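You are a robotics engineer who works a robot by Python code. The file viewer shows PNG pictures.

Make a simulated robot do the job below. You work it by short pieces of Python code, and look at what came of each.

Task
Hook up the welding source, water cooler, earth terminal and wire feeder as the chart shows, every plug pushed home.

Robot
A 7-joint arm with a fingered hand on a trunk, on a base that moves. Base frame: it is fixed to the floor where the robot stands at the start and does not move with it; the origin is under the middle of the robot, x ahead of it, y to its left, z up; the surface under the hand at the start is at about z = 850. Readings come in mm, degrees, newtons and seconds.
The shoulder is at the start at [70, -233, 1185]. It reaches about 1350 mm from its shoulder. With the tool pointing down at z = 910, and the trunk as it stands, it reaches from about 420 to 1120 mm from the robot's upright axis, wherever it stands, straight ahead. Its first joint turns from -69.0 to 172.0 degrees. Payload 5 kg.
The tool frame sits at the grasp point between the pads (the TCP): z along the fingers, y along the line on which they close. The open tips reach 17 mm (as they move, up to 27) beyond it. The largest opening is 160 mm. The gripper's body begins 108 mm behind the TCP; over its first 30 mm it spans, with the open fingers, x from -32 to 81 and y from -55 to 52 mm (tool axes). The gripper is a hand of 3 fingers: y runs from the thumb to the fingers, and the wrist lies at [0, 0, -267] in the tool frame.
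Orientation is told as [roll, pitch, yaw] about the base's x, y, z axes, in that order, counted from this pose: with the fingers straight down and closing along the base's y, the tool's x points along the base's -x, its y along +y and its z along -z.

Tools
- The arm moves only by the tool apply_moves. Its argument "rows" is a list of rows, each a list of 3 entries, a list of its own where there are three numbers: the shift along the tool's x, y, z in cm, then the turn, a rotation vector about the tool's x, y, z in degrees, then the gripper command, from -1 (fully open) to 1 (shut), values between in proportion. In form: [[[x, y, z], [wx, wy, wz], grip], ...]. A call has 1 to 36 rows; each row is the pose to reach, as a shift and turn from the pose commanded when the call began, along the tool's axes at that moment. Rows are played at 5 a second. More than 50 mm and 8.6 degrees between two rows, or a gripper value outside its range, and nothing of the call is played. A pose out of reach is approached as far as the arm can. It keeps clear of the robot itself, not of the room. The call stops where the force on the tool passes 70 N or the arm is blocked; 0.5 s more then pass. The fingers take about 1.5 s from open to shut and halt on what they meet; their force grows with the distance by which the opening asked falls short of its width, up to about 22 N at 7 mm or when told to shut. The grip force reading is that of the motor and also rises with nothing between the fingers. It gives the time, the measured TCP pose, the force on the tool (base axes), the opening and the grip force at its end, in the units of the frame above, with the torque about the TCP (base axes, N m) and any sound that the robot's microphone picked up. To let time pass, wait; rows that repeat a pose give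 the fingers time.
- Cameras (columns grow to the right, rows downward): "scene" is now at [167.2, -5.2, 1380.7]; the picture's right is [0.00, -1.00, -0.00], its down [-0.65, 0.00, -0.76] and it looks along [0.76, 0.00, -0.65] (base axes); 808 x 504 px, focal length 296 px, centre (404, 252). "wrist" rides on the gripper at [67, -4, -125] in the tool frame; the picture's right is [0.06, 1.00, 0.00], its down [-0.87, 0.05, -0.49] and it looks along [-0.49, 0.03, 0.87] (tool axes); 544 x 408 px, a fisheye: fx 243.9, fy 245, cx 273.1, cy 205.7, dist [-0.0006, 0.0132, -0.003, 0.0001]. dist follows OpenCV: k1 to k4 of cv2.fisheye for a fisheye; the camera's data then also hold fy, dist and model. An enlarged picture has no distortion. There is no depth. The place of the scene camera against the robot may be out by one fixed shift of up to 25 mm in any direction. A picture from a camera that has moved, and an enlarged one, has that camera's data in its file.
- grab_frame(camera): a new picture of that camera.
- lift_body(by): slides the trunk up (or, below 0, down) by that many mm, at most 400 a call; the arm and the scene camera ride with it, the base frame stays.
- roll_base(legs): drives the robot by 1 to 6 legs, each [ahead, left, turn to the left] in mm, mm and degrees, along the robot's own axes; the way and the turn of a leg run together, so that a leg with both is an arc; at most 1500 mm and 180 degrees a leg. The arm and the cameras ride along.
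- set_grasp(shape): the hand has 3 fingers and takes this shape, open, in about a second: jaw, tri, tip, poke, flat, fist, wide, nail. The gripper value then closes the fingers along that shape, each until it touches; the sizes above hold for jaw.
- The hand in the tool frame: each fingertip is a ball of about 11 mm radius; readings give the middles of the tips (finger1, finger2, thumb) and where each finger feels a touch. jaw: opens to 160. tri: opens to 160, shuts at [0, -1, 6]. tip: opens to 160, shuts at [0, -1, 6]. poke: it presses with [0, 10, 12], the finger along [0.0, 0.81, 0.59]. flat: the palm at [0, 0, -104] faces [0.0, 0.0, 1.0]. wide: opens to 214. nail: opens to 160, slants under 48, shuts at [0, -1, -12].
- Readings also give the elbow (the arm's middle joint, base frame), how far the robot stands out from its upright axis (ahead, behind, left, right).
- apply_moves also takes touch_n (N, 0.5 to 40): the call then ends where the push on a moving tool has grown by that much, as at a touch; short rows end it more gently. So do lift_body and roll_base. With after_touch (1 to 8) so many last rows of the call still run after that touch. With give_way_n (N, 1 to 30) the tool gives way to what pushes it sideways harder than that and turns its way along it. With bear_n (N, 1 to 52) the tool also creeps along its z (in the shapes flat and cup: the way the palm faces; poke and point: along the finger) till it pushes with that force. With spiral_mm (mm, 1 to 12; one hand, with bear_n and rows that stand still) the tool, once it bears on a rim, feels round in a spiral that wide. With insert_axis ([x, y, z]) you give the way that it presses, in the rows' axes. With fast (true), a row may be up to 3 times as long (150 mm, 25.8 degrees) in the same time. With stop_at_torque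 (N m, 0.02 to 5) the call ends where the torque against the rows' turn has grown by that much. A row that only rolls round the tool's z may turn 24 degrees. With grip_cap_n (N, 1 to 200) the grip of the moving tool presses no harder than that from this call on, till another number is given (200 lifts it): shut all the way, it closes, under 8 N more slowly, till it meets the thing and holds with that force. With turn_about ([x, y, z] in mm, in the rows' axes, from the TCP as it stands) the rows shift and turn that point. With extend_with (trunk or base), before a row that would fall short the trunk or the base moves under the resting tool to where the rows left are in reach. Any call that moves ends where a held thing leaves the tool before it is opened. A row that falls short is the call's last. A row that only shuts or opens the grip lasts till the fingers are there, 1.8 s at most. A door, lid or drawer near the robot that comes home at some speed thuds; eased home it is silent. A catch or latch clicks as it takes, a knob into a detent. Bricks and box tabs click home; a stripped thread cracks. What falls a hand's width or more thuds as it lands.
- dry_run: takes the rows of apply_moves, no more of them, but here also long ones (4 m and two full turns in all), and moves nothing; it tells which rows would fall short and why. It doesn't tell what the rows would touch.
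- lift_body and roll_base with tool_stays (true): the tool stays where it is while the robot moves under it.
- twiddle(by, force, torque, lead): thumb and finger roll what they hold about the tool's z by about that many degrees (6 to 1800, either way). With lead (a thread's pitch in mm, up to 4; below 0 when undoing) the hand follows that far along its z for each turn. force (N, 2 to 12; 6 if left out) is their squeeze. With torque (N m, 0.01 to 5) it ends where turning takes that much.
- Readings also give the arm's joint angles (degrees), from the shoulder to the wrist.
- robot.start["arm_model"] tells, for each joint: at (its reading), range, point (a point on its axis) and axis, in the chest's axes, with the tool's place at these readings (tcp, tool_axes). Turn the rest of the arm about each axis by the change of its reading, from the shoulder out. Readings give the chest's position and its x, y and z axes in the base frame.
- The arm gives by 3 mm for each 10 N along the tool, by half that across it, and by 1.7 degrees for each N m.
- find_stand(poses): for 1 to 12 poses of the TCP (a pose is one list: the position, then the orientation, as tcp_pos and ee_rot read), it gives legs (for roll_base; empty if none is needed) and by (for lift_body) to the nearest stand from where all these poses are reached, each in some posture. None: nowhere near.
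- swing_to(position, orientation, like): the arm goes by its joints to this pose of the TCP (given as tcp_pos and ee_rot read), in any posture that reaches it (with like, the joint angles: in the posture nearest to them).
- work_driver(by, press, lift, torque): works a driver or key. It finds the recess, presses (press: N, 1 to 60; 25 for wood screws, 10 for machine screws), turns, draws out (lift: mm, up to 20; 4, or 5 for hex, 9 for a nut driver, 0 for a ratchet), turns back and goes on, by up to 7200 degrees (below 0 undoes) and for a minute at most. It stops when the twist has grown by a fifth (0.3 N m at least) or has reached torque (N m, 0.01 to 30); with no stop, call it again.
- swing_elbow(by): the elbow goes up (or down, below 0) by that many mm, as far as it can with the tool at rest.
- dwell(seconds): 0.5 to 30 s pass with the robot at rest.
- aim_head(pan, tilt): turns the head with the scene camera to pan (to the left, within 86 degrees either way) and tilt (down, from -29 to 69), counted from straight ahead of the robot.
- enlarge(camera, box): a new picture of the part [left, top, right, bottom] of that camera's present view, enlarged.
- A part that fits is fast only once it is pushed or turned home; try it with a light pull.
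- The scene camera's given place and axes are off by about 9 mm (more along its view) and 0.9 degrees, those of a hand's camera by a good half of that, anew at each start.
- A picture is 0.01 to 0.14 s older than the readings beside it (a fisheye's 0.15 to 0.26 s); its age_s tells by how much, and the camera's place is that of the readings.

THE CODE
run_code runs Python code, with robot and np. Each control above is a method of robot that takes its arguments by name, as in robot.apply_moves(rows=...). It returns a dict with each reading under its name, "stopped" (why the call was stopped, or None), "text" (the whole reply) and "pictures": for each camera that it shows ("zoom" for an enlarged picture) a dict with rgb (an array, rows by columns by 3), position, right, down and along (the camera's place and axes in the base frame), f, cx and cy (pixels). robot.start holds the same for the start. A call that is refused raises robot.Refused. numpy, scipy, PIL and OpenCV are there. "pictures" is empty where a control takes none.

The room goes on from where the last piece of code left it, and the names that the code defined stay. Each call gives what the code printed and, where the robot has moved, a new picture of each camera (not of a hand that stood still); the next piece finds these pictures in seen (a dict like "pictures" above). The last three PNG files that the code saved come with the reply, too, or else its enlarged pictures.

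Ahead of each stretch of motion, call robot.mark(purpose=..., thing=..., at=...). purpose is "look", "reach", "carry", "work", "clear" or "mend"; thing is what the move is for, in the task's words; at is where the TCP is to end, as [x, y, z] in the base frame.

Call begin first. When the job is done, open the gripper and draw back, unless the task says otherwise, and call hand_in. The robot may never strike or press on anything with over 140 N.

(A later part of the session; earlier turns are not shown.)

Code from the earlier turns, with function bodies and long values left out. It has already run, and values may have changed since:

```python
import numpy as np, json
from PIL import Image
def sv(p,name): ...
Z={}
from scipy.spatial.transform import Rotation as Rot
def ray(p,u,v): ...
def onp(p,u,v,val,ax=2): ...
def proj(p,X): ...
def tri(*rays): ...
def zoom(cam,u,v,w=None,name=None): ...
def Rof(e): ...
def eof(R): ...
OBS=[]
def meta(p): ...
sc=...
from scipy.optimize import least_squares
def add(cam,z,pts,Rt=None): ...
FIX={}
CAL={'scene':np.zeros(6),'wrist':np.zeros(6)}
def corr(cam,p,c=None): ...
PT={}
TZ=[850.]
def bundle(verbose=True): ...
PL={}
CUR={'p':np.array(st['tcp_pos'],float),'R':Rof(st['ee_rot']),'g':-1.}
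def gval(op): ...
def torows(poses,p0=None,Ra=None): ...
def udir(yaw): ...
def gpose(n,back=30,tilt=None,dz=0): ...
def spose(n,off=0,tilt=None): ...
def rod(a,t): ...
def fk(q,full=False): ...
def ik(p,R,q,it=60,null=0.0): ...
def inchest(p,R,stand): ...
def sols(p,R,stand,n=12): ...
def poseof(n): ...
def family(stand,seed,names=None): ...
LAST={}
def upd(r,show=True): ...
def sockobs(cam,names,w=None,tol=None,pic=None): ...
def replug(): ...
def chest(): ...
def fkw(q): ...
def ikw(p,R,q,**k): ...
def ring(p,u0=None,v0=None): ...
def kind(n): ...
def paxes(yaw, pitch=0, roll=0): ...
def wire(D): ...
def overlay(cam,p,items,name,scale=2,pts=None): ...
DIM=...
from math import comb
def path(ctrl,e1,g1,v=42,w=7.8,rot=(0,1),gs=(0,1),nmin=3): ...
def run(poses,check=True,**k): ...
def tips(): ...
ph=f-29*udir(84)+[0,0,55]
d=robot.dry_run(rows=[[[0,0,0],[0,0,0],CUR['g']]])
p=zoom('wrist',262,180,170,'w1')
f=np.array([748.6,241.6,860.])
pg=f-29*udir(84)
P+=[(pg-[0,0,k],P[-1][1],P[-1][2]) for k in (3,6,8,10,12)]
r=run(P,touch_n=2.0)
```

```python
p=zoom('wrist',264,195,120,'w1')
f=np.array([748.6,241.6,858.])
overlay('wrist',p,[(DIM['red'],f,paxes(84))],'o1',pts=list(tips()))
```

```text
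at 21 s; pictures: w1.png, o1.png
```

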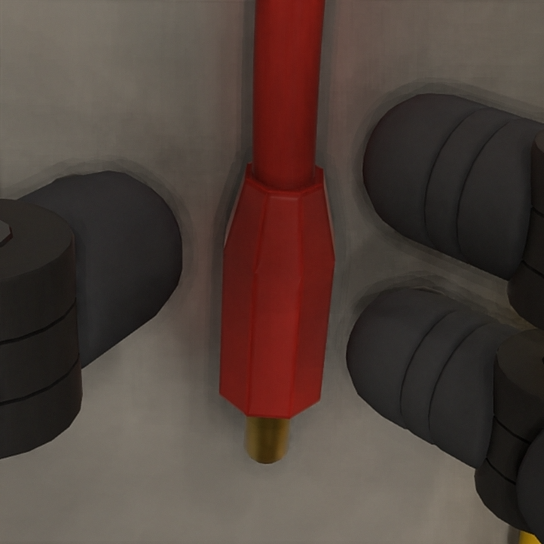

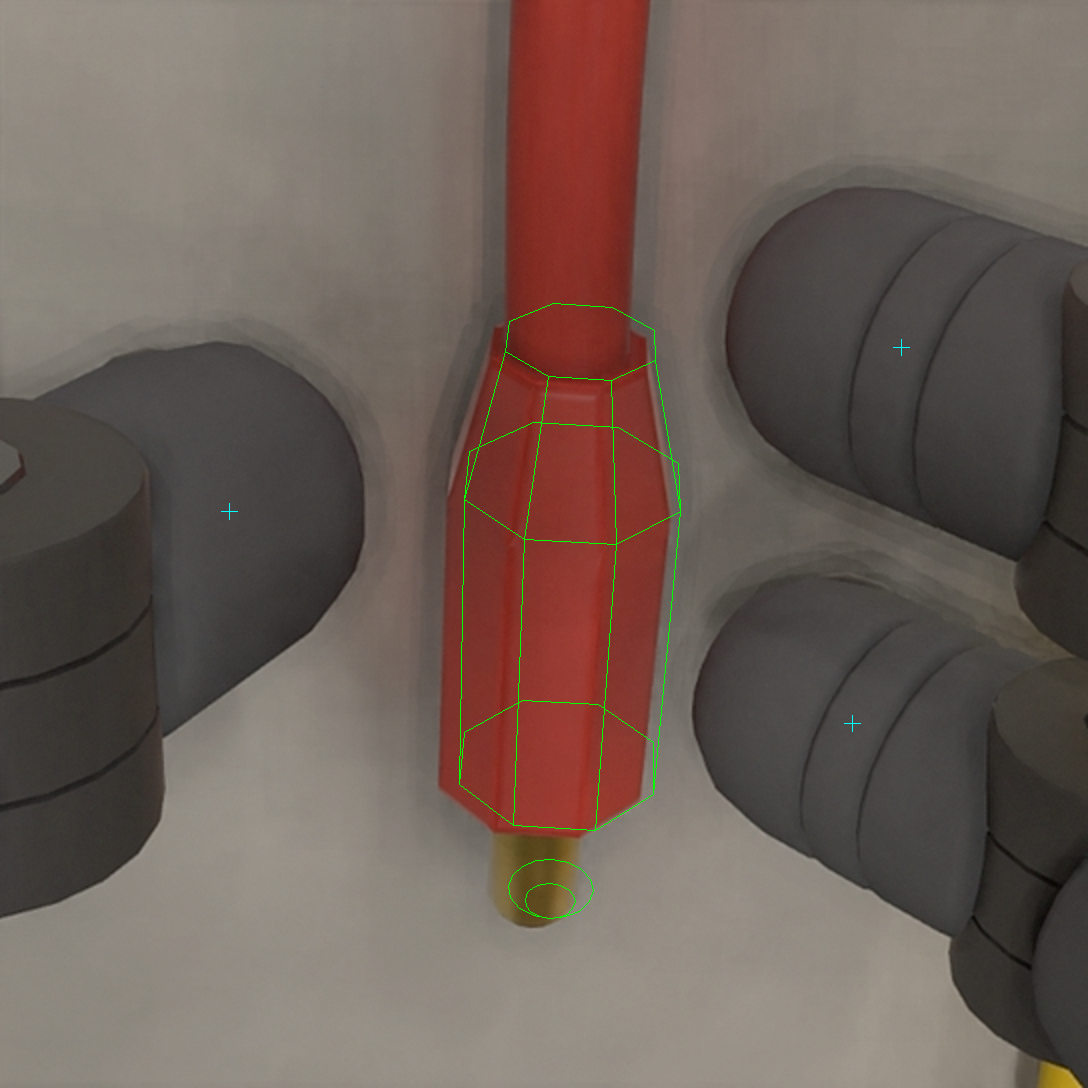

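```python
tp=tips()
for n,X,(u,v) in zip(['f1_1','f2_1','th_1'],tp,[(876,337),(828,711),(204,501)]):
    FIX[n]=X; add('wrist','w1',{n:(u/2-0.5,v/2-0.5)},CUR['R'].copy())
def bundle(verbose=True):
    names=sorted({o[1] for o in OBS if o[1] not in FIX})
    X0=[]
    for n in names:
        if n in PT: X0.append(PT[n]); continue
        rs=[ray(corr(o[0],o[2]),o[3],o[4]) for o in OBS if o[1]==n]
        X0.append(tri(*rs)[0] if len(rs)>1 else rs[0][0]+rs[0][1]*850)
    socks=[n for n in names if n in sc]
    x0=np.r_[CAL['scene'],CAL['wrist'],TZ[0],910,830,-0.1,np.ravel(X0)]
    def res(x,det=False):
        P=dict(zip(names,x[16:].reshape(-1,3))); P.update(FIX); out=[]
        for o in OBS:
            q=corr(o[0],o[2],x[:6] if o[0]=='scene' else x[6:12])
            oo,d=ray(q,o[3],o[4]); v=P[o[1]]-oo; L=np.linalg.norm(v)
            e=np.cross(d,v)
            sig=np.hypot(0.5,L*0.0012)*(1 if o[1] in sc else 1.6)
            if o[1] in FIX and o[0]=='wrist': sig=0.4
            out+=list(e/sig)
            if det and np.linalg.norm(e)/sig>2: print('  big',o[0],o[1],round(np.linalg.norm(e),1))
        out+=list(x[:3]/14)+list(x[3:6]/0.7)+list(x[6:9]/3.5)+list(x[9:12]/0.4)+[(x[12]-850)/0.5]
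        for n in names:
            if n[0]=='t' and n[1:].isdigit(): out.append((P[n][2]-x[12])/0.5)
        for n in socks:
            out.append((P[n][2]-x[13])/0.3); out.append((P[n][0]-x[14]+x[15]*P[n][1])/0.5)
        for n,X,s in FELT: out+=list((P[n]-X)/np.array(s))
        return np.array(out)
    s=least_squares(res,x0,loss='soft_l1',f_scale=2); x=s.x
    CAL['scene']=x[:6]; CAL['wrist']=x[6:12]; TZ[0]=x[12]
    PT.update(dict(zip(names,x[16:].reshape(-1,3))))
    if verbose:
        res(x,True)
        print('cost',round(s.cost,1),'scene',np.round(x[:6],2).tolist(),'wrist',np.round(x[6:12],2).tolist(),'table',round(x[12],1),'sock z',round(x[13],1),'yaw',round(np.degrees(np.arctan(x[15])),2))
    return names
FELT=[]
sockobs('wrist',['cR'],110)
for n in bundle():
    if n in sc: print(n,PT[n])
q=corr('wrist',Z['w1'])
# top-face corners of the plug: front edge, shoulder, rear
for nm,(u,v),h in [('front',(540,834),16),('shoulder',(560,548),16),('rear',(566,392),14)]:
    X=onp(q,u/2-.5,v/2-.5,850+h); print(nm,X,'ahead of TCP',round((X-CUR['p'])@udir(84),1),'side',round((X-CUR['p'])@udir(174),1))
print([ (round((t-CUR['p'])@udir(84),1),round((t-CUR['p'])@udir(174),1)) for t in tp])
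```

```text
wrist cR off mm [-2.9 -1.8] size 46.0 True
cost 10.7 scene [14.4, 1.09, 2.12, 0.42, 0.09, 0.4] wrist [7.0, 2.35, -4.34, -0.03, 0.03, 0.03] table 850.2 sock z 911.2 yaw -5.66
cR [849.3 166.3 911.3]
cS [840.3  76.9 911.2]
eW [828.6 -42.3 911.2]
fC [ 815.4 -176.4  911.2]
fI [ 788.8 -444.7  911.2]
fO [ 797.6 -355.3  911.2]
fP [ 806.5 -266.   911.2]
sC [871.  385.6 911.2]
sM [880.4 480.2 911.2]
sP [861.6 291.2 911.2]
front [748.1 243.2 866. ] ahead of TCP 30.9 side 1.0
shoulder [744.8 215.3 866. ] ahead of TCP 2.8 side 1.4
rear [743.7 203.5 864. ] ahead of TCP -9.1 side 1.3
[(np.float64(-14.0), np.float64(22.6)), (np.float64(16.5), np.float64(22.8)), (np.float64(0.6), np.float64(-24.2))]
at 21 s; pictures: 099_zoom.png
```

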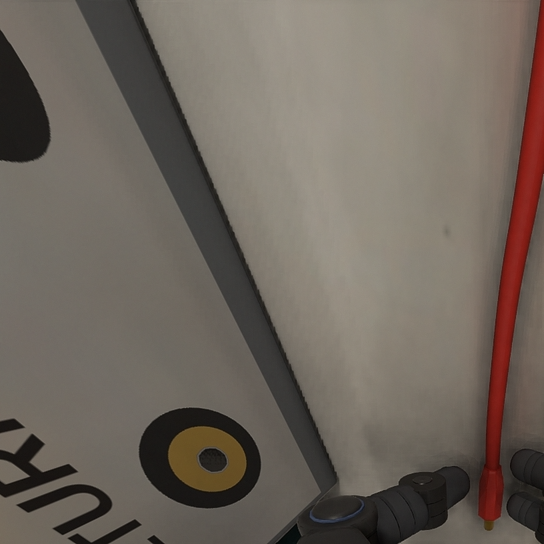

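```python
pg=CUR['p']+2.4*udir(84)+1.5*udir(174)+[0,0,0.3]; Rg=Rof([0,-8,84])
robot.mark(purpose='reach',thing='red water hose, left plug',at=pg.tolist())
r=run([(pg,Rg,CUR['g']),(pg,Rg,1.0),(pg,Rg,1.0)]); print(r['text'])
p=zoom('wrist',264,195,120,'w1')
```

```text
t 22.7 stop: None | tcp [744.7, 214.7, 872.9] [0.2, -8.0, 84.0] F [-0.2, -0.6, 0.1] T [0.01, -0.03, 0.0] open 7.6 gf 4.8 q [80.0, 32.0, -107.0, 96.0, -61.0, -8.0, -22.0]
clock: 22.7
tcp_pos: [744.7, 214.7, 872.9]
ee_rot: [0.2, -8.0, 84.0]
ft_force: [-0.2, -0.6, 0.1]
mean force: [-0.14, -0.4, 0.81]
wrist_torque: [0.01, -0.03, 0.0]
opening: 7.6
gripper_force: 4.8
shape: jaw
fingertips: [[15.3, 14.2, 6.6], [-15.0, 13.9, 7.0], [0.1, -16.9, 5.3]]
touch: [[13.9, 5.8, 10.4], [-14.1, 8.0, 12.6], [0.2, -8.0, 10.4]]
joint angles: [80.4, 32.4, -107.2, 95.7, -61.2, -7.5, -22.4]
elbow: [555.3, -182.8, 1391.3]
joints allow a turn about the tool's z of: [200.0, -160.0]
trunk travel left (down, up): [-876.0, 64.0]
robot x, y, heading: [-0.4, 318.7, 0.2]
stands out: [821.0, 280.0, 280.0, 601.0]
chest position: [7.0, 314.9, 1483.5]
chest axes: [[1.0, 0.0041, -0.005], [-0.0041, 1.0, 0.0035], [0.005, -0.0035, 1.0]]
head pan, tilt: [0.0, 40.2]
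at 23 s; pictures: scene, wrist, w1.png
```

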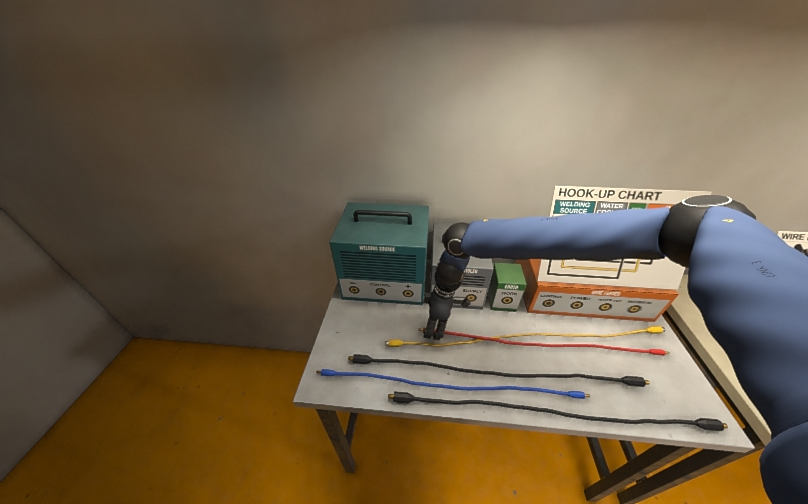

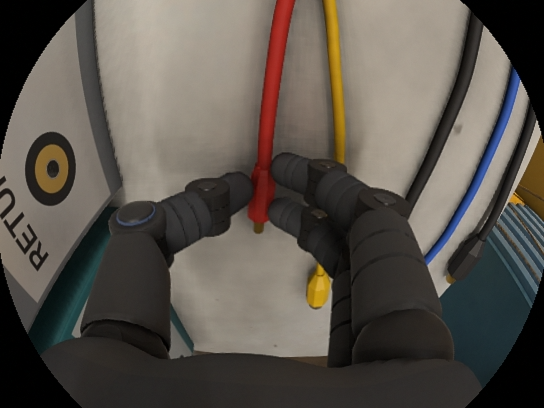

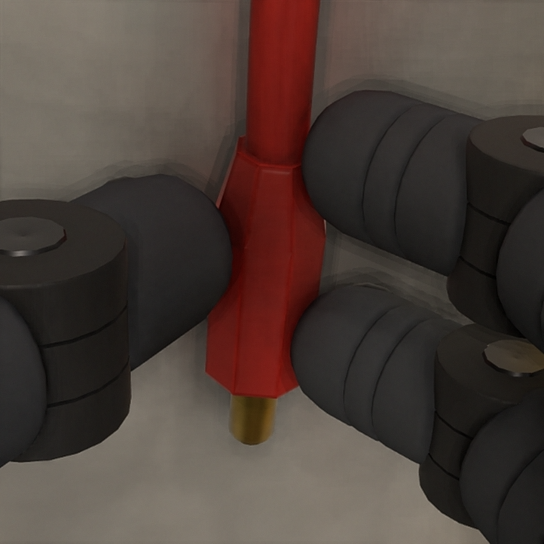

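```python
pg=CUR['p'].copy(); pg[2]=871.0; Rg=Rof([2,-3,84]); pg+=0.3*udir(84)
robot.mark(purpose='mend',thing='red water hose, left plug',at=[float(pg[0]),float(pg[1]),868.5])
g=gval(23)
r=run([(CUR['p'],CUR['R'],g),(pg,Rg,g),(pg-[0,0,2],Rg,g),(pg-[0,0,4],Rg,g),(pg-[0,0,5.5],Rg,g)],touch_n=3.0)
print(r['fingertips'],r.get('touch'),tips())
p=zoom('wrist',264,195,120,'w1')
```

```text
t 24.6 stop: stopped in row 4: the force on the tool changed by as much as was asked; the commanded pose now lies on the row's line, as far along as the tool got | tcp [745.3, 215.7, 870.6] [1.8, -3.2, 83.8] F [0.0, 0.6, -0.1] T [0.0, -0.01, 0.01] open 22.9 gf 0.2 q [81.0, 29.0, -108.0, 93.0, -66.0, -6.0, -20.0]
[[15.1, 22.0, 5.4], [-15.1, 22.1, 5.7], [0.3, -24.3, 5.1]] None [[721.7 203.4 865.1]
 [724.8 233.4 866.4]
 [769.3 213.1 864.7]]
at 25 s; pictures: scene, wrist, w1.png
```

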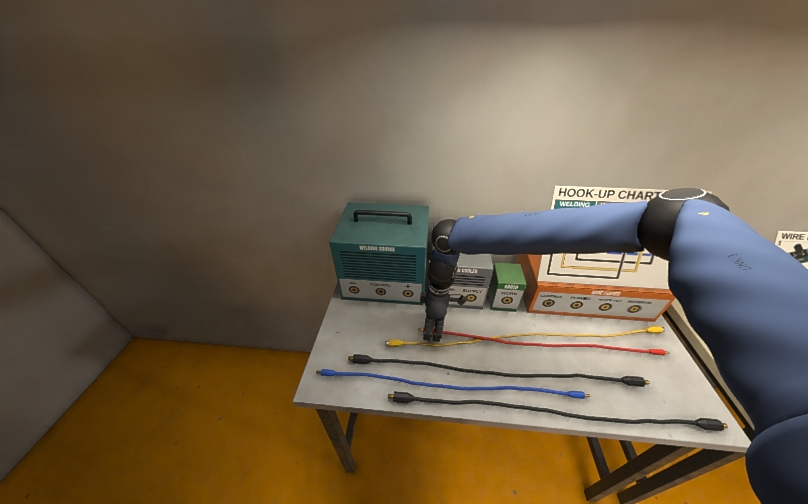

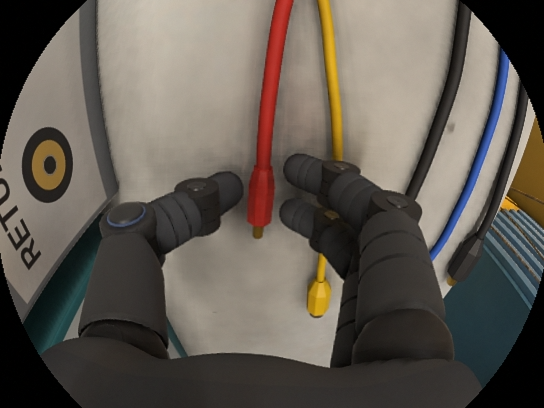

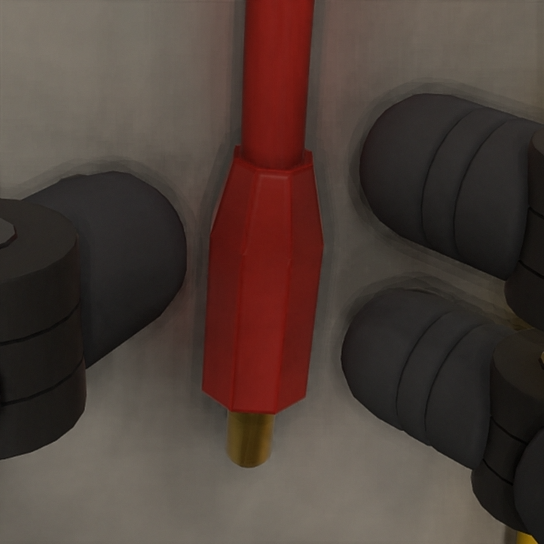

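```python
g=CUR['g']; z=[0,0,0]
robot.mark(purpose='mend',thing='red water hose, left plug',at=[745.,215.,868.])
r=upd(robot.apply_moves(rows=[[z,z,g]]*4+[[z,z,1.0]]*2,bear_n=3.0)); CUR['g']=1.0
print(r['text']); print(tips())
p=zoom('wrist',264,195,120,'w1')
```

```text
t 26.6 stop: None | tcp [746.2, 216.1, 869.9] [1.8, -3.2, 83.8] F [1.0, -0.2, 3.1] T [0.01, -0.01, -0.03] open 10.3 gf 22.0 q [81.0, 29.0, -108.0, 93.0, -66.0, -6.0, -21.0]
clock: 26.6
tcp_pos: [746.2, 216.1, 869.9]
ee_rot: [1.8, -3.2, 83.8]
ft_force: [1.0, -0.2, 3.1]
mean force: [0.21, -0.06, 2.68]
wrist_torque: [0.01, -0.01, -0.03]
opening: 10.3
gripper_force: 22.0
shape: jaw
fingertips: [[15.1, 13.9, 5.2], [-15.2, 14.8, 5.2], [-0.4, -16.4, 3.5]]
touch: [[14.4, 5.9, 8.2], [-15.0, 7.6, 9.7], [-0.1, -8.2, 6.6]]
joint angles: [81.1, 29.0, -108.1, 92.9, -65.7, -6.3, -20.6]
elbow: [569.5, -152.2, 1396.0]
joints allow a turn about the tool's z of: [200.0, -160.0]
trunk travel left (down, up): [-876.0, 64.0]
robot x, y, heading: [-0.4, 318.7, 0.2]
stands out: [835.0, 280.0, 280.0, 572.0]
chest position: [7.1, 315.2, 1483.5]
chest axes: [[1.0, 0.0041, -0.005], [-0.0041, 1.0, 0.0033], [0.005, -0.0032, 1.0]]
head pan, tilt: [0.0, 40.2]
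[[730.6 202.9 864.3]
 [733.  233.1 866. ]
 [762.5 215.  865.9]]
at 27 s; pictures: scene, wrist, w1.png
```

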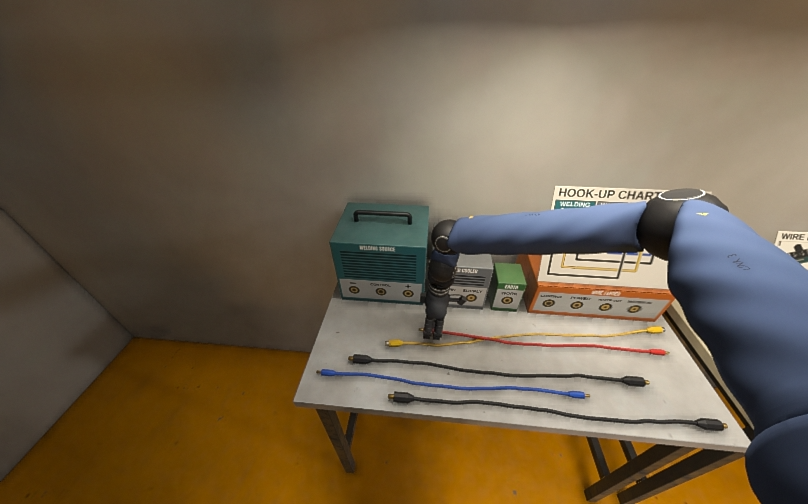

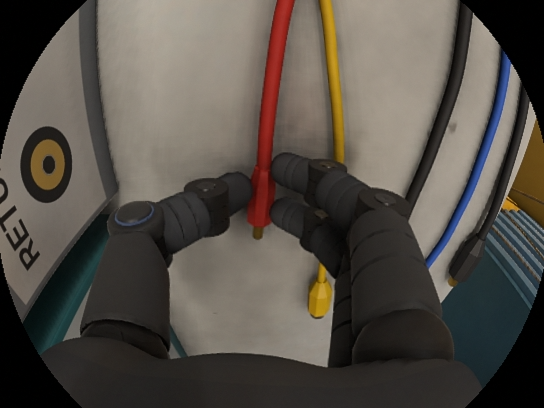

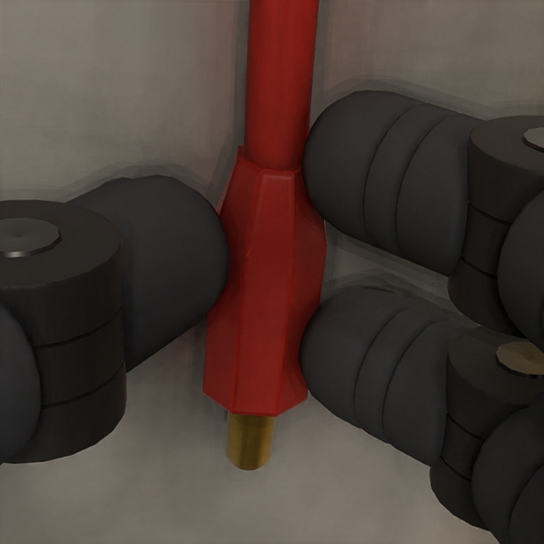

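```python
YAW=-5.7; U=udir(YAW); V=udir(YAW+90)
def clear(poses):
    """least gap of the hand's outline to the plane of the unit fronts"""
    pts=np.array([[sx*30,y,z] for sx in(-1,1) for y,z in [(-88,-45),(88,-45),(-45,-10),(45,-10)]]+[[sx*35,y,-130] for sx in (-1,1) for y in (-57,57)]+[[81,0,-125]])
    return round(min(((PT['eW']-(p+pts@R.T))@U).min() for p,R,g in poses),1)
pp=PT['cR']-65*U+[0,0,10.4]
robot.mark(purpose='carry',thing='red water hose, left plug to cooler RETURN',at=pp.tolist())
P=path([CUR['p']+[0,0,55],pp-45*U+[0,0,15],pp],[1.8,-3.2,YAW+2],1.0,v=25,rot=(0.15,0.9))
print(len(P),clear(P))
r=run(P); print(r['fingertips'],r.get('touch'))
p=zoom('wrist',264,215,150,'w1')
```

```text
15 13.8
t 30.6 stop: None | tcp [783.3, 172.2, 920.8] [1.6, -3.3, -3.2] F [-0.1, -0.1, -0.4] T [-0.03, 0.0, 0.01] open 10.4 gf 22.0 q [81.0, 33.0, -100.0, 94.0, -72.0, -12.0, 63.0]
[[15.1, 13.9, 5.2], [-15.2, 14.8, 5.2], [-0.4, -16.4, 3.5]] [[13.9, 7.1, 8.0], [-15.4, 7.7, 8.7], [0.3, -7.7, 7.2]]
at 31 s; pictures: scene, wrist, w1.png
```

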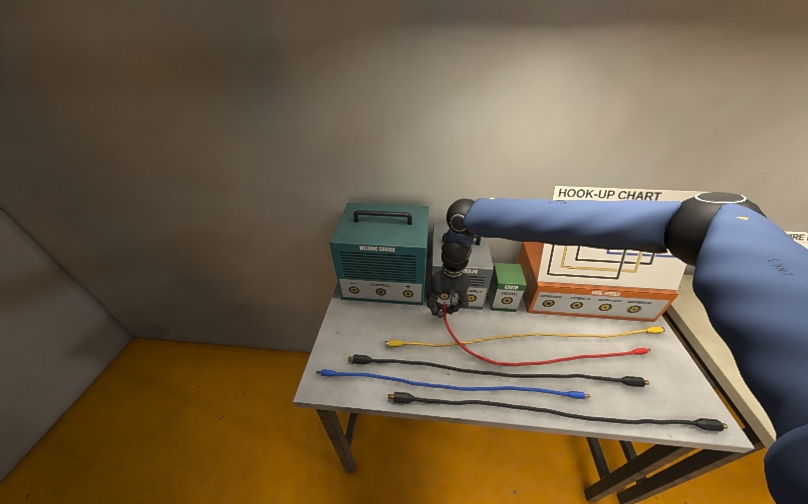

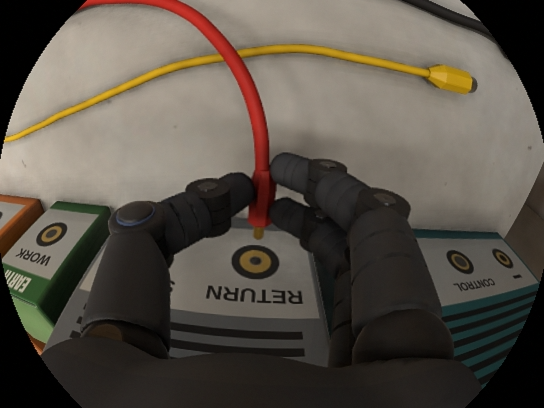

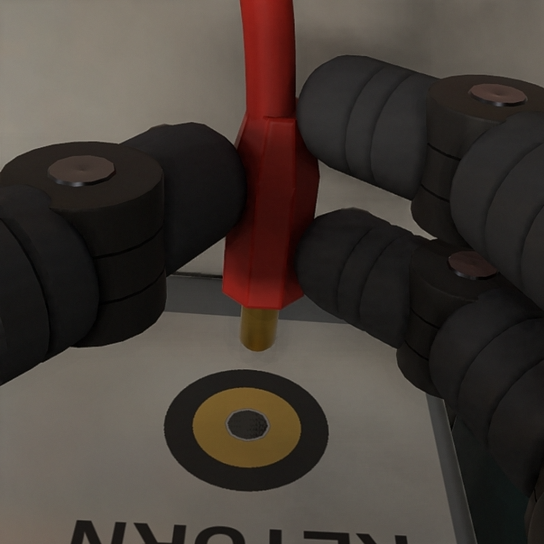

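```python
sockobs('wrist',['cR','eW','sC','sM'],70,tol=8)
for n in bundle():
    if n in sc: print(n,PT[n])
p=zoom('wrist',262,205,90,'w1')
Image.fromarray(p['rgb'].astype(np.uint8)).point(lambda v:int(255*(v/255)**0.55)).resize((1088,1088),Image.BICUBIC).save('o1.png')
zoom('scene',447,300,134,'s1')
```

```text
wrist cR off mm [-0.5  0.1] size 25.1 True
wrist eW off mm [-1.9  0.1] size 62.0 True
wrist sC off mm [-2.4  0.1] size 49.5 True
wrist sM none
cost 11.5 scene [13.86, 1.17, 2.17, 0.44, 0.16, 0.43] wrist [7.13, 2.41, -4.75, -0.01, -0.02, 0.08] table 850.2 sock z 911.8 yaw -5.71
cR [849.  165.7 911.8]
cS [839.9  76.4 911.8]
eW [828.  -42.9 911.8]
fC [ 814.7 -176.8  911.8]
fI [ 787.9 -445.   911.8]
fO [ 796.9 -355.6  911.8]
fP [ 805.8 -266.3  911.8]
sC [870.8 384.1 911.8]
sM [880.3 479.1 911.8]
sP [861.4 290.4 911.8]
at 31 s; pictures: w1.png, o1.png, s1.png
```

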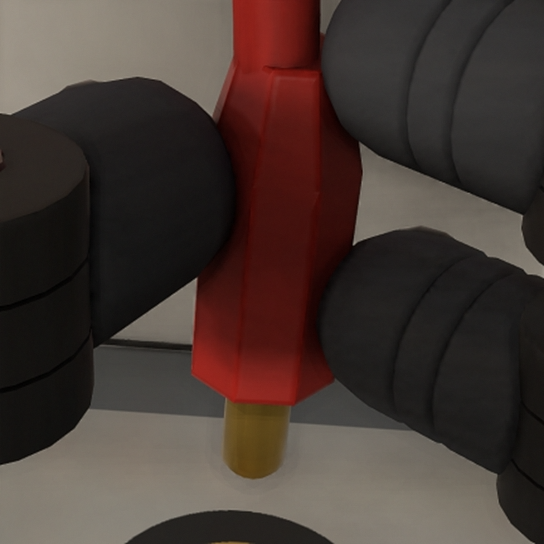

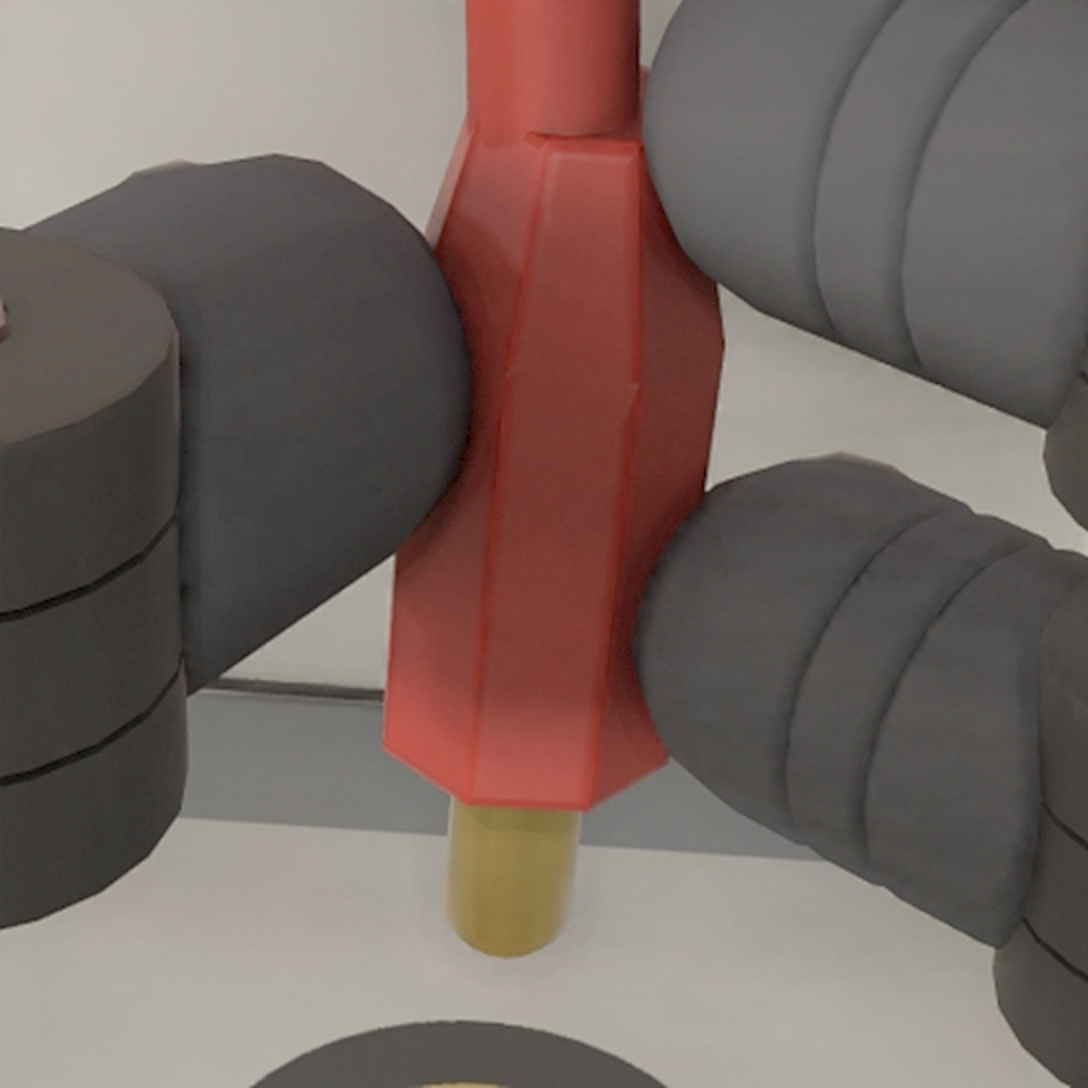

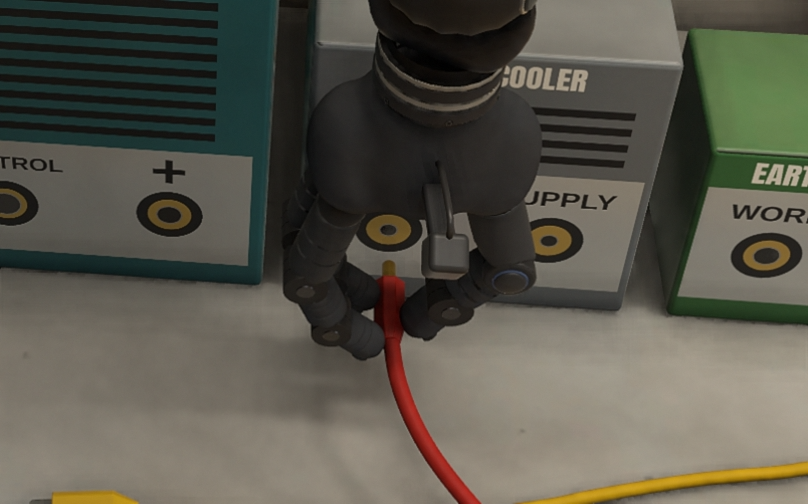

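```python
def fitplug(p,K,kp,f0,yaw0,pitch0=0,zsig=1.5,psig=3,extra=None,name='o1',cam='wrist'):
    """kp: {(ring,idx):(u,v)} in 2x pixels; ring 0 face,1 shoulder,2 rear; 'tip' = far end of the pin's outline"""
    q=corr(cam,p); D=DIM[K]; Wf=wire(D)
    def res(x):
        A=paxes(x[3],x[4],x[5]); out=[]
        for k,uv in kp.items():
            uv=np.array(uv)/2-0.5
            if k=='tip':
                pr=np.array([proj(q,x[:3]+A@w) for w in np.r_[Wf[3],Wf[4]]]); c=pr[:16].mean(0)
                out+=[(c[0]-uv[0])/2,(pr[:,1].max()-uv[1])/6]
            else: out+=list((proj(q,x[:3]+A@Wf[k[0]][k[1]])-uv)/(1.5 if k[0]<2 else 4))
        out+=[(x[2]-f0[2])/zsig,(x[4]-pitch0)/psig,x[5]/20]
        return np.array(out)
    s=least_squares(res,np.r_[f0,yaw0,pitch0,0]); x=s.x
    print('fit face',x[:3],'yaw,pitch,roll',x[3:],'cost',round(s.cost,1))
    overlay(cam,p,[(D,x[:3],paxes(*x[3:]))],name,pts=extra)
    return x
kp={(0,3):(385,748),(0,2):(472,805),(0,1):(591,808),(0,0):(668,760),(1,2):(510,377),(1,1):(639,383),(1,0):(724,343),(2,2):(544,141),(2,1):(641,142),'tip':(510,957)}
for zs,ps_ in [(50,50),(1.0,3)]:
    x=fitplug(Z['w1'],'red',kp,CUR['p']+29*U-[0,0,10.9],YAW,zsig=zs,psig=ps_)
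    tip=x[:3]+paxes(*x[3:])[:,0]*16; d=PT['cR']-tip; print('to socket: ahead',round(d@U,1),'left',round(d@V,1),'up',round(d[2],1),' face in tool',CUR['R'].T@(x[:3]-CUR['p']))
```

```text
fit face [807.3 170.5 912.3] yaw,pitch,roll [-5.8 -2.1 -2.9] cost 1.8
to socket: ahead 25.9 left -0.6 up 0.1  face in tool [-23.6  -0.6   9.9]
fit face [808.3 170.5 911.1] yaw,pitch,roll [-5.9 -1.3 -2.9] cost 3.3
to socket: ahead 24.9 left -0.6 up 1.1  face in tool [-24.5  -0.6  11.2]
at 31 s; pictures: o1.png
```

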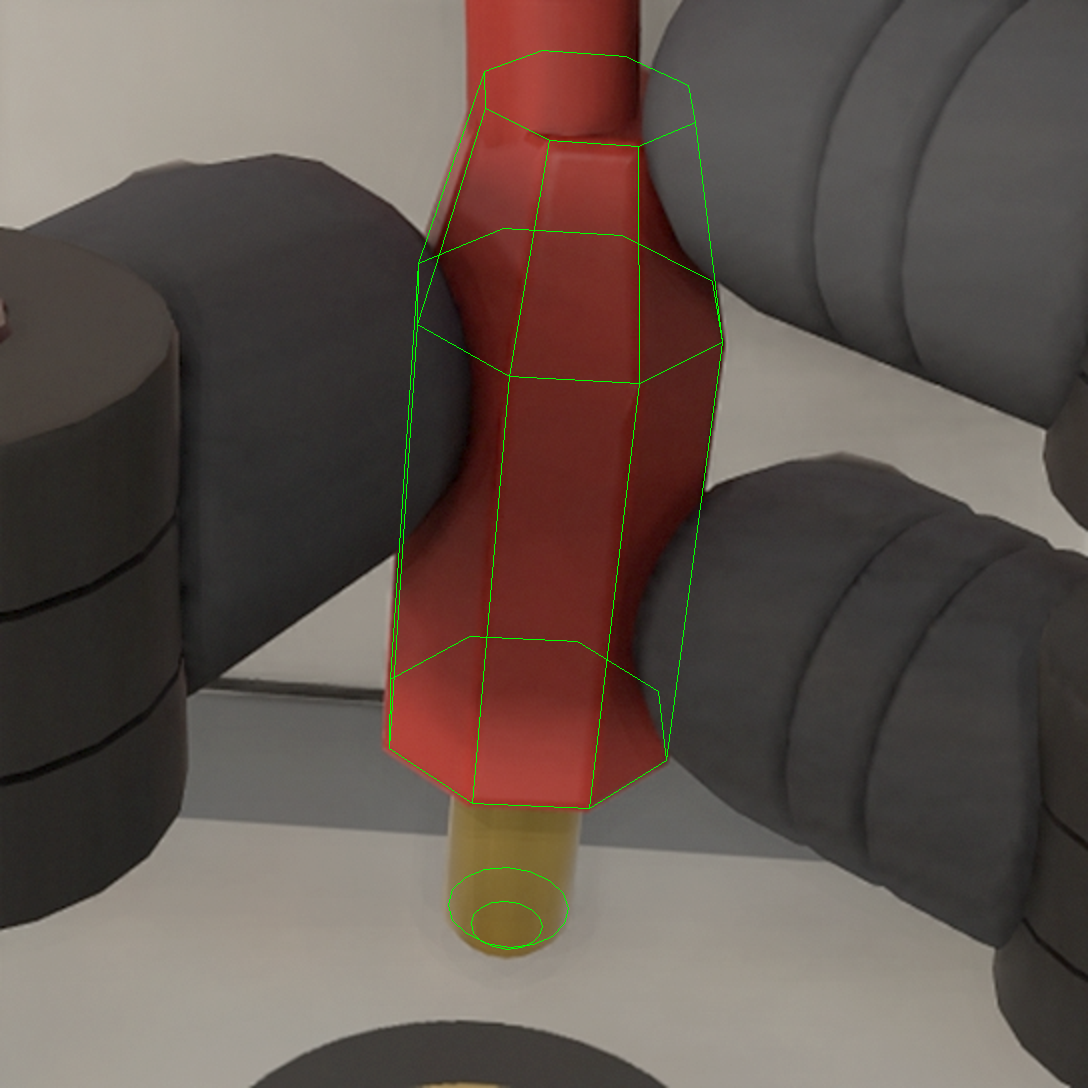

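```python
def inhand(x):
    A=paxes(*x[3:]); return CUR['R'].T@(x[:3]-CUR['p']),CUR['R'].T@A[:,0]
def aligned(H,sock,gap,dv=0,dz=0):
    """tool pose that puts the plug's face 'gap' mm before the socket, on its axis"""
    f,a=H; aw=CUR['R']@a; c=np.cross(aw,U); Rn=Rot.from_rotvec(c/max(np.linalg.norm(c),1e-9)*np.arcsin(np.linalg.norm(c))).as_matrix()@CUR['R']
    return PT[sock]-gap*U+dv*V+[0,0,dz]-Rn@f,Rn
def gapnow(H,sock):
    d=PT[sock]-(CUR['p']+CUR['R']@H[0]); return np.array([d@U,d@V,d[2]])
x[2]+=0.5; x[:3]-=0.4*U; x[4]=-1.6
H=inhand(x)
P=[aligned(H,'cR',g)+(1.0,) for g in (36,31,26,22,19,16.5,14,11.5,9,6.5,4,2,0)]
print(P[0][0],eof(P[0][1]))
robot.mark(purpose='work',thing='red water hose, left plug into cooler RETURN',at=P[-1][0].tolist())
r=run(P,touch_n=6.0); print(r['text']); print('gap',gapnow(H,'cR'))
p=zoom('wrist',262,215,130,'w1')
```

```text
[788.2 170.9 920.4] [ 1.5 -4.9 -3. ]
t 33.2 stop: stopped in row 10: the force on the tool changed by as much as was asked; the commanded pose now lies on the row's line, as far along as the tool got | tcp [814.2, 167.9, 920.5] [1.5, -4.9, -3.0] F [4.4, 0.7, 0.5] T [-0.01, -0.06, 0.08] open 10.1 gf 22.1 q [81.0, 32.0, -101.0, 91.0, -71.0, -12.0, 61.0]
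clock: 33.2
tcp_pos: [814.2, 167.9, 920.5]
ee_rot: [1.5, -4.9, -3.0]
ft_force: [4.4, 0.7, 0.5]
wrist_torque: [-0.01, -0.06, 0.08]
opening: 10.1
gripper_force: 22.1
shape: jaw
fingertips: [[15.1, 13.9, 5.2], [-15.2, 16.3, 6.9], [-0.4, -16.4, 3.5]]
touch: [[13.6, 7.3, 8.8], [-14.9, 9.0, 10.2], [0.3, -6.4, 6.7]]
joint angles: [81.1, 32.3, -100.9, 90.7, -70.8, -11.7, 60.7]
elbow: [559.4, -180.0, 1400.4]
joints allow a turn about the tool's z of: [110.0, -250.0]
trunk travel left (down, up): [-877.0, 63.0]
robot x, y, heading: [-0.3, 318.7, 0.2]
stands out: [870.0, 280.0, 280.0, 598.0]
chest position: [8.0, 314.7, 1485.9]
chest axes: [[1.0, 0.0042, -0.0057], [-0.0042, 1.0, 0.0035], [0.0057, -0.0035, 1.0]]
head pan, tilt: [0.0, 40.2]
stopped in row 10: the force on the tool changed by as much as was asked; the commanded pose now lies on the row's line, as far along as the tool got
gap [ 9.9  0.4 -0.1]
at 33 s; pictures: scene, wrist, w1.png
```

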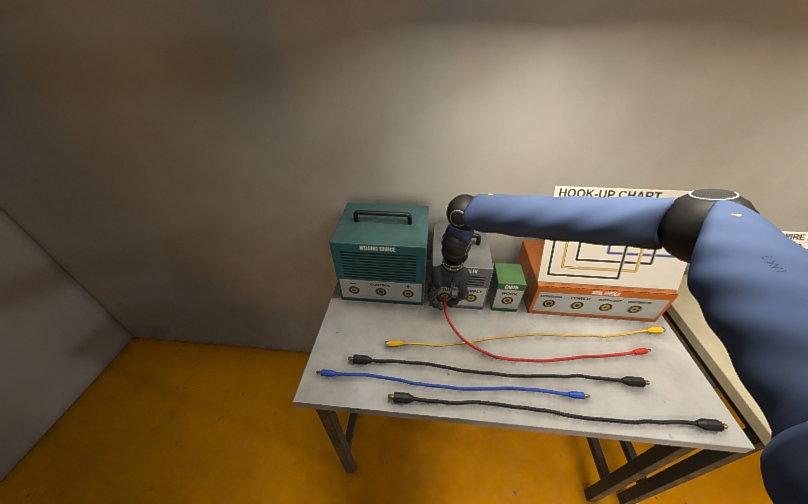

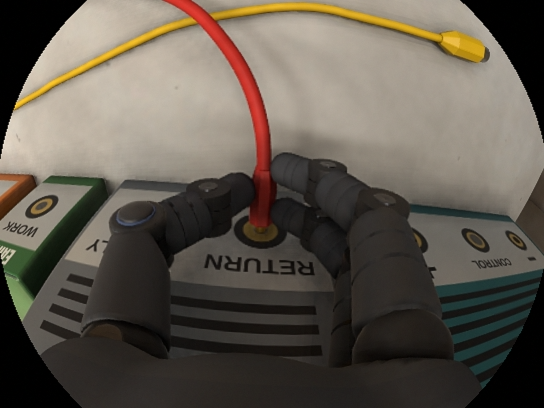

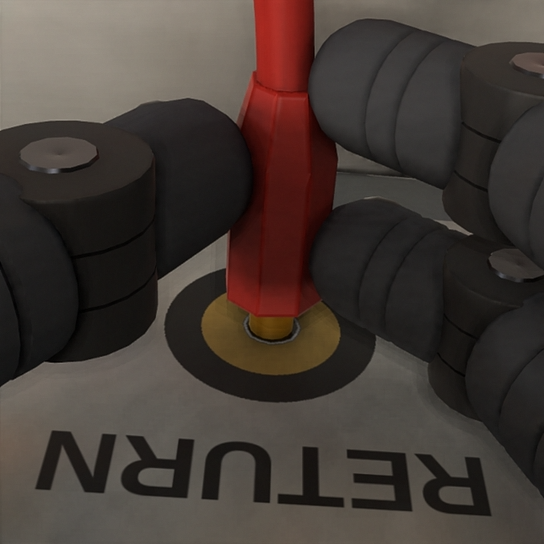

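```python
p0=CUR['p'].copy(); R1=CUR['R'].copy()
P=[(p0+k*U,R1,1.0) for k in (2,4,6,7.5,9,10.5,12)]
r=run(P,touch_n=26.0); print(r['text']); print('gap',gapnow(H,'cR'))
p=zoom('wrist',262,215,130,'w1')
```

```text
t 35.1 stop: None | tcp [820.1, 168.1, 920.7] [1.3, -4.3, -3.0] F [-18.0, 3.0, 3.4] T [0.04, 0.12, 0.02] open 10.2 gf 20.0 q [81.0, 32.0, -101.0, 89.0, -71.0, -11.0, 59.0]
clock: 35.1
tcp_pos: [820.1, 168.1, 920.7]
ee_rot: [1.3, -4.3, -3.0]
ft_force: [-18.0, 3.0, 3.4]
wrist_torque: [0.04, 0.12, 0.02]
opening: 10.2
gripper_force: 20.0
shape: jaw
fingertips: [[15.1, 13.9, 5.2], [-15.2, 16.3, 6.9], [-0.8, -15.1, 3.8]]
touch: [[13.8, 6.0, 10.3], [-14.8, 8.8, 10.1], [-0.2, -5.5, 6.0]]
joint angles: [81.0, 31.7, -100.8, 88.8, -71.0, -10.6, 59.4]
elbow: [560.3, -172.9, 1402.6]
joints allow a turn about the tool's z of: [120.0, -250.0]
trunk travel left (down, up): [-877.0, 63.0]
robot x, y, heading: [-0.5, 318.7, 0.2]
stands out: [877.0, 280.0, 280.0, 593.0]
chest position: [3.3, 313.9, 1485.8]
chest axes: [[1.0, 0.0041, -0.0031], [-0.0041, 1.0, 0.0031], [0.0031, -0.0031, 1.0]]
head pan, tilt: [0.0, 40.2]
gap [ 4.1 -0.3 -0.1]
at 35 s; pictures: scene, wrist, w1.png
```

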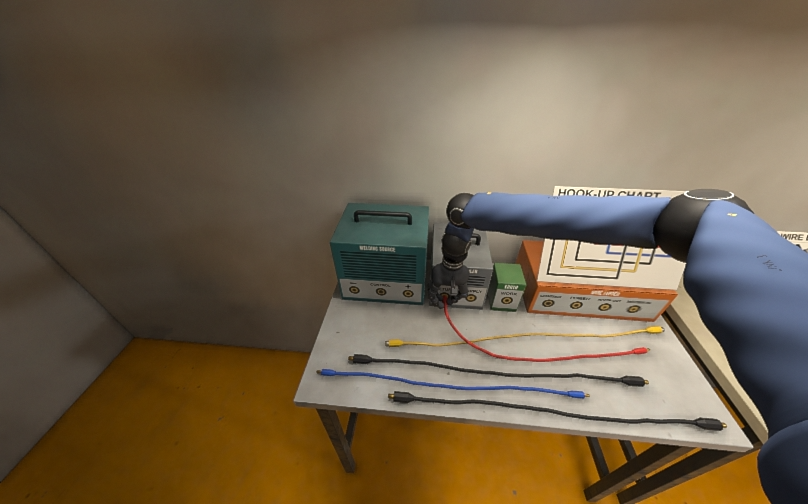

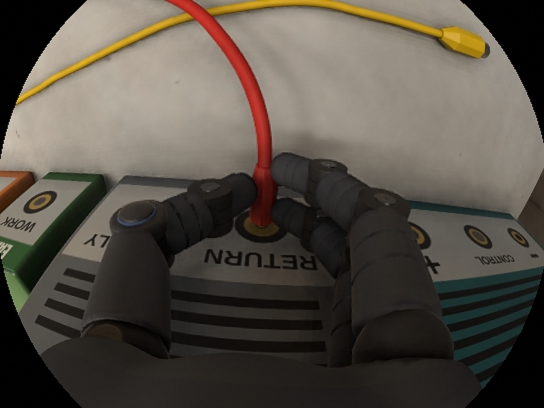

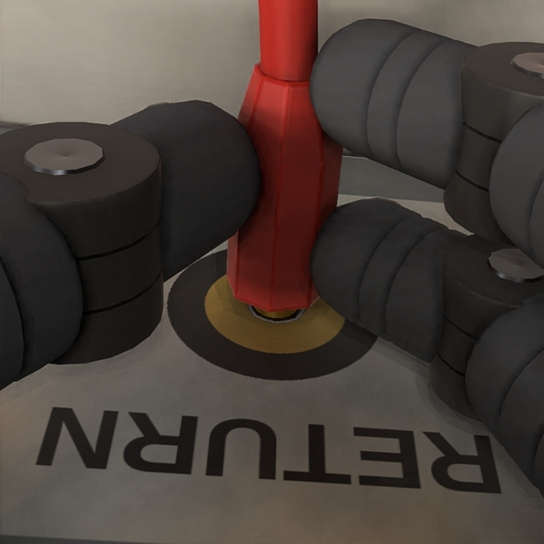

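```python
def big(p,name='o1',gam=0.55):
    Image.fromarray(p['rgb'].astype(np.uint8)).point(lambda v:int(255*(v/255)**gam)).resize((p['rgb'].shape[1]*2,p['rgb'].shape[0]*2),Image.BICUBIC).save(name+'.png')
p=zoom('wrist',262,205,90); Z['w1']=p; big(p)
p=zoom('scene',447,296,134); Z['s1']=p; big(p,'o2')
```

```text
at 35 s; pictures: o1.png, o2.png
```

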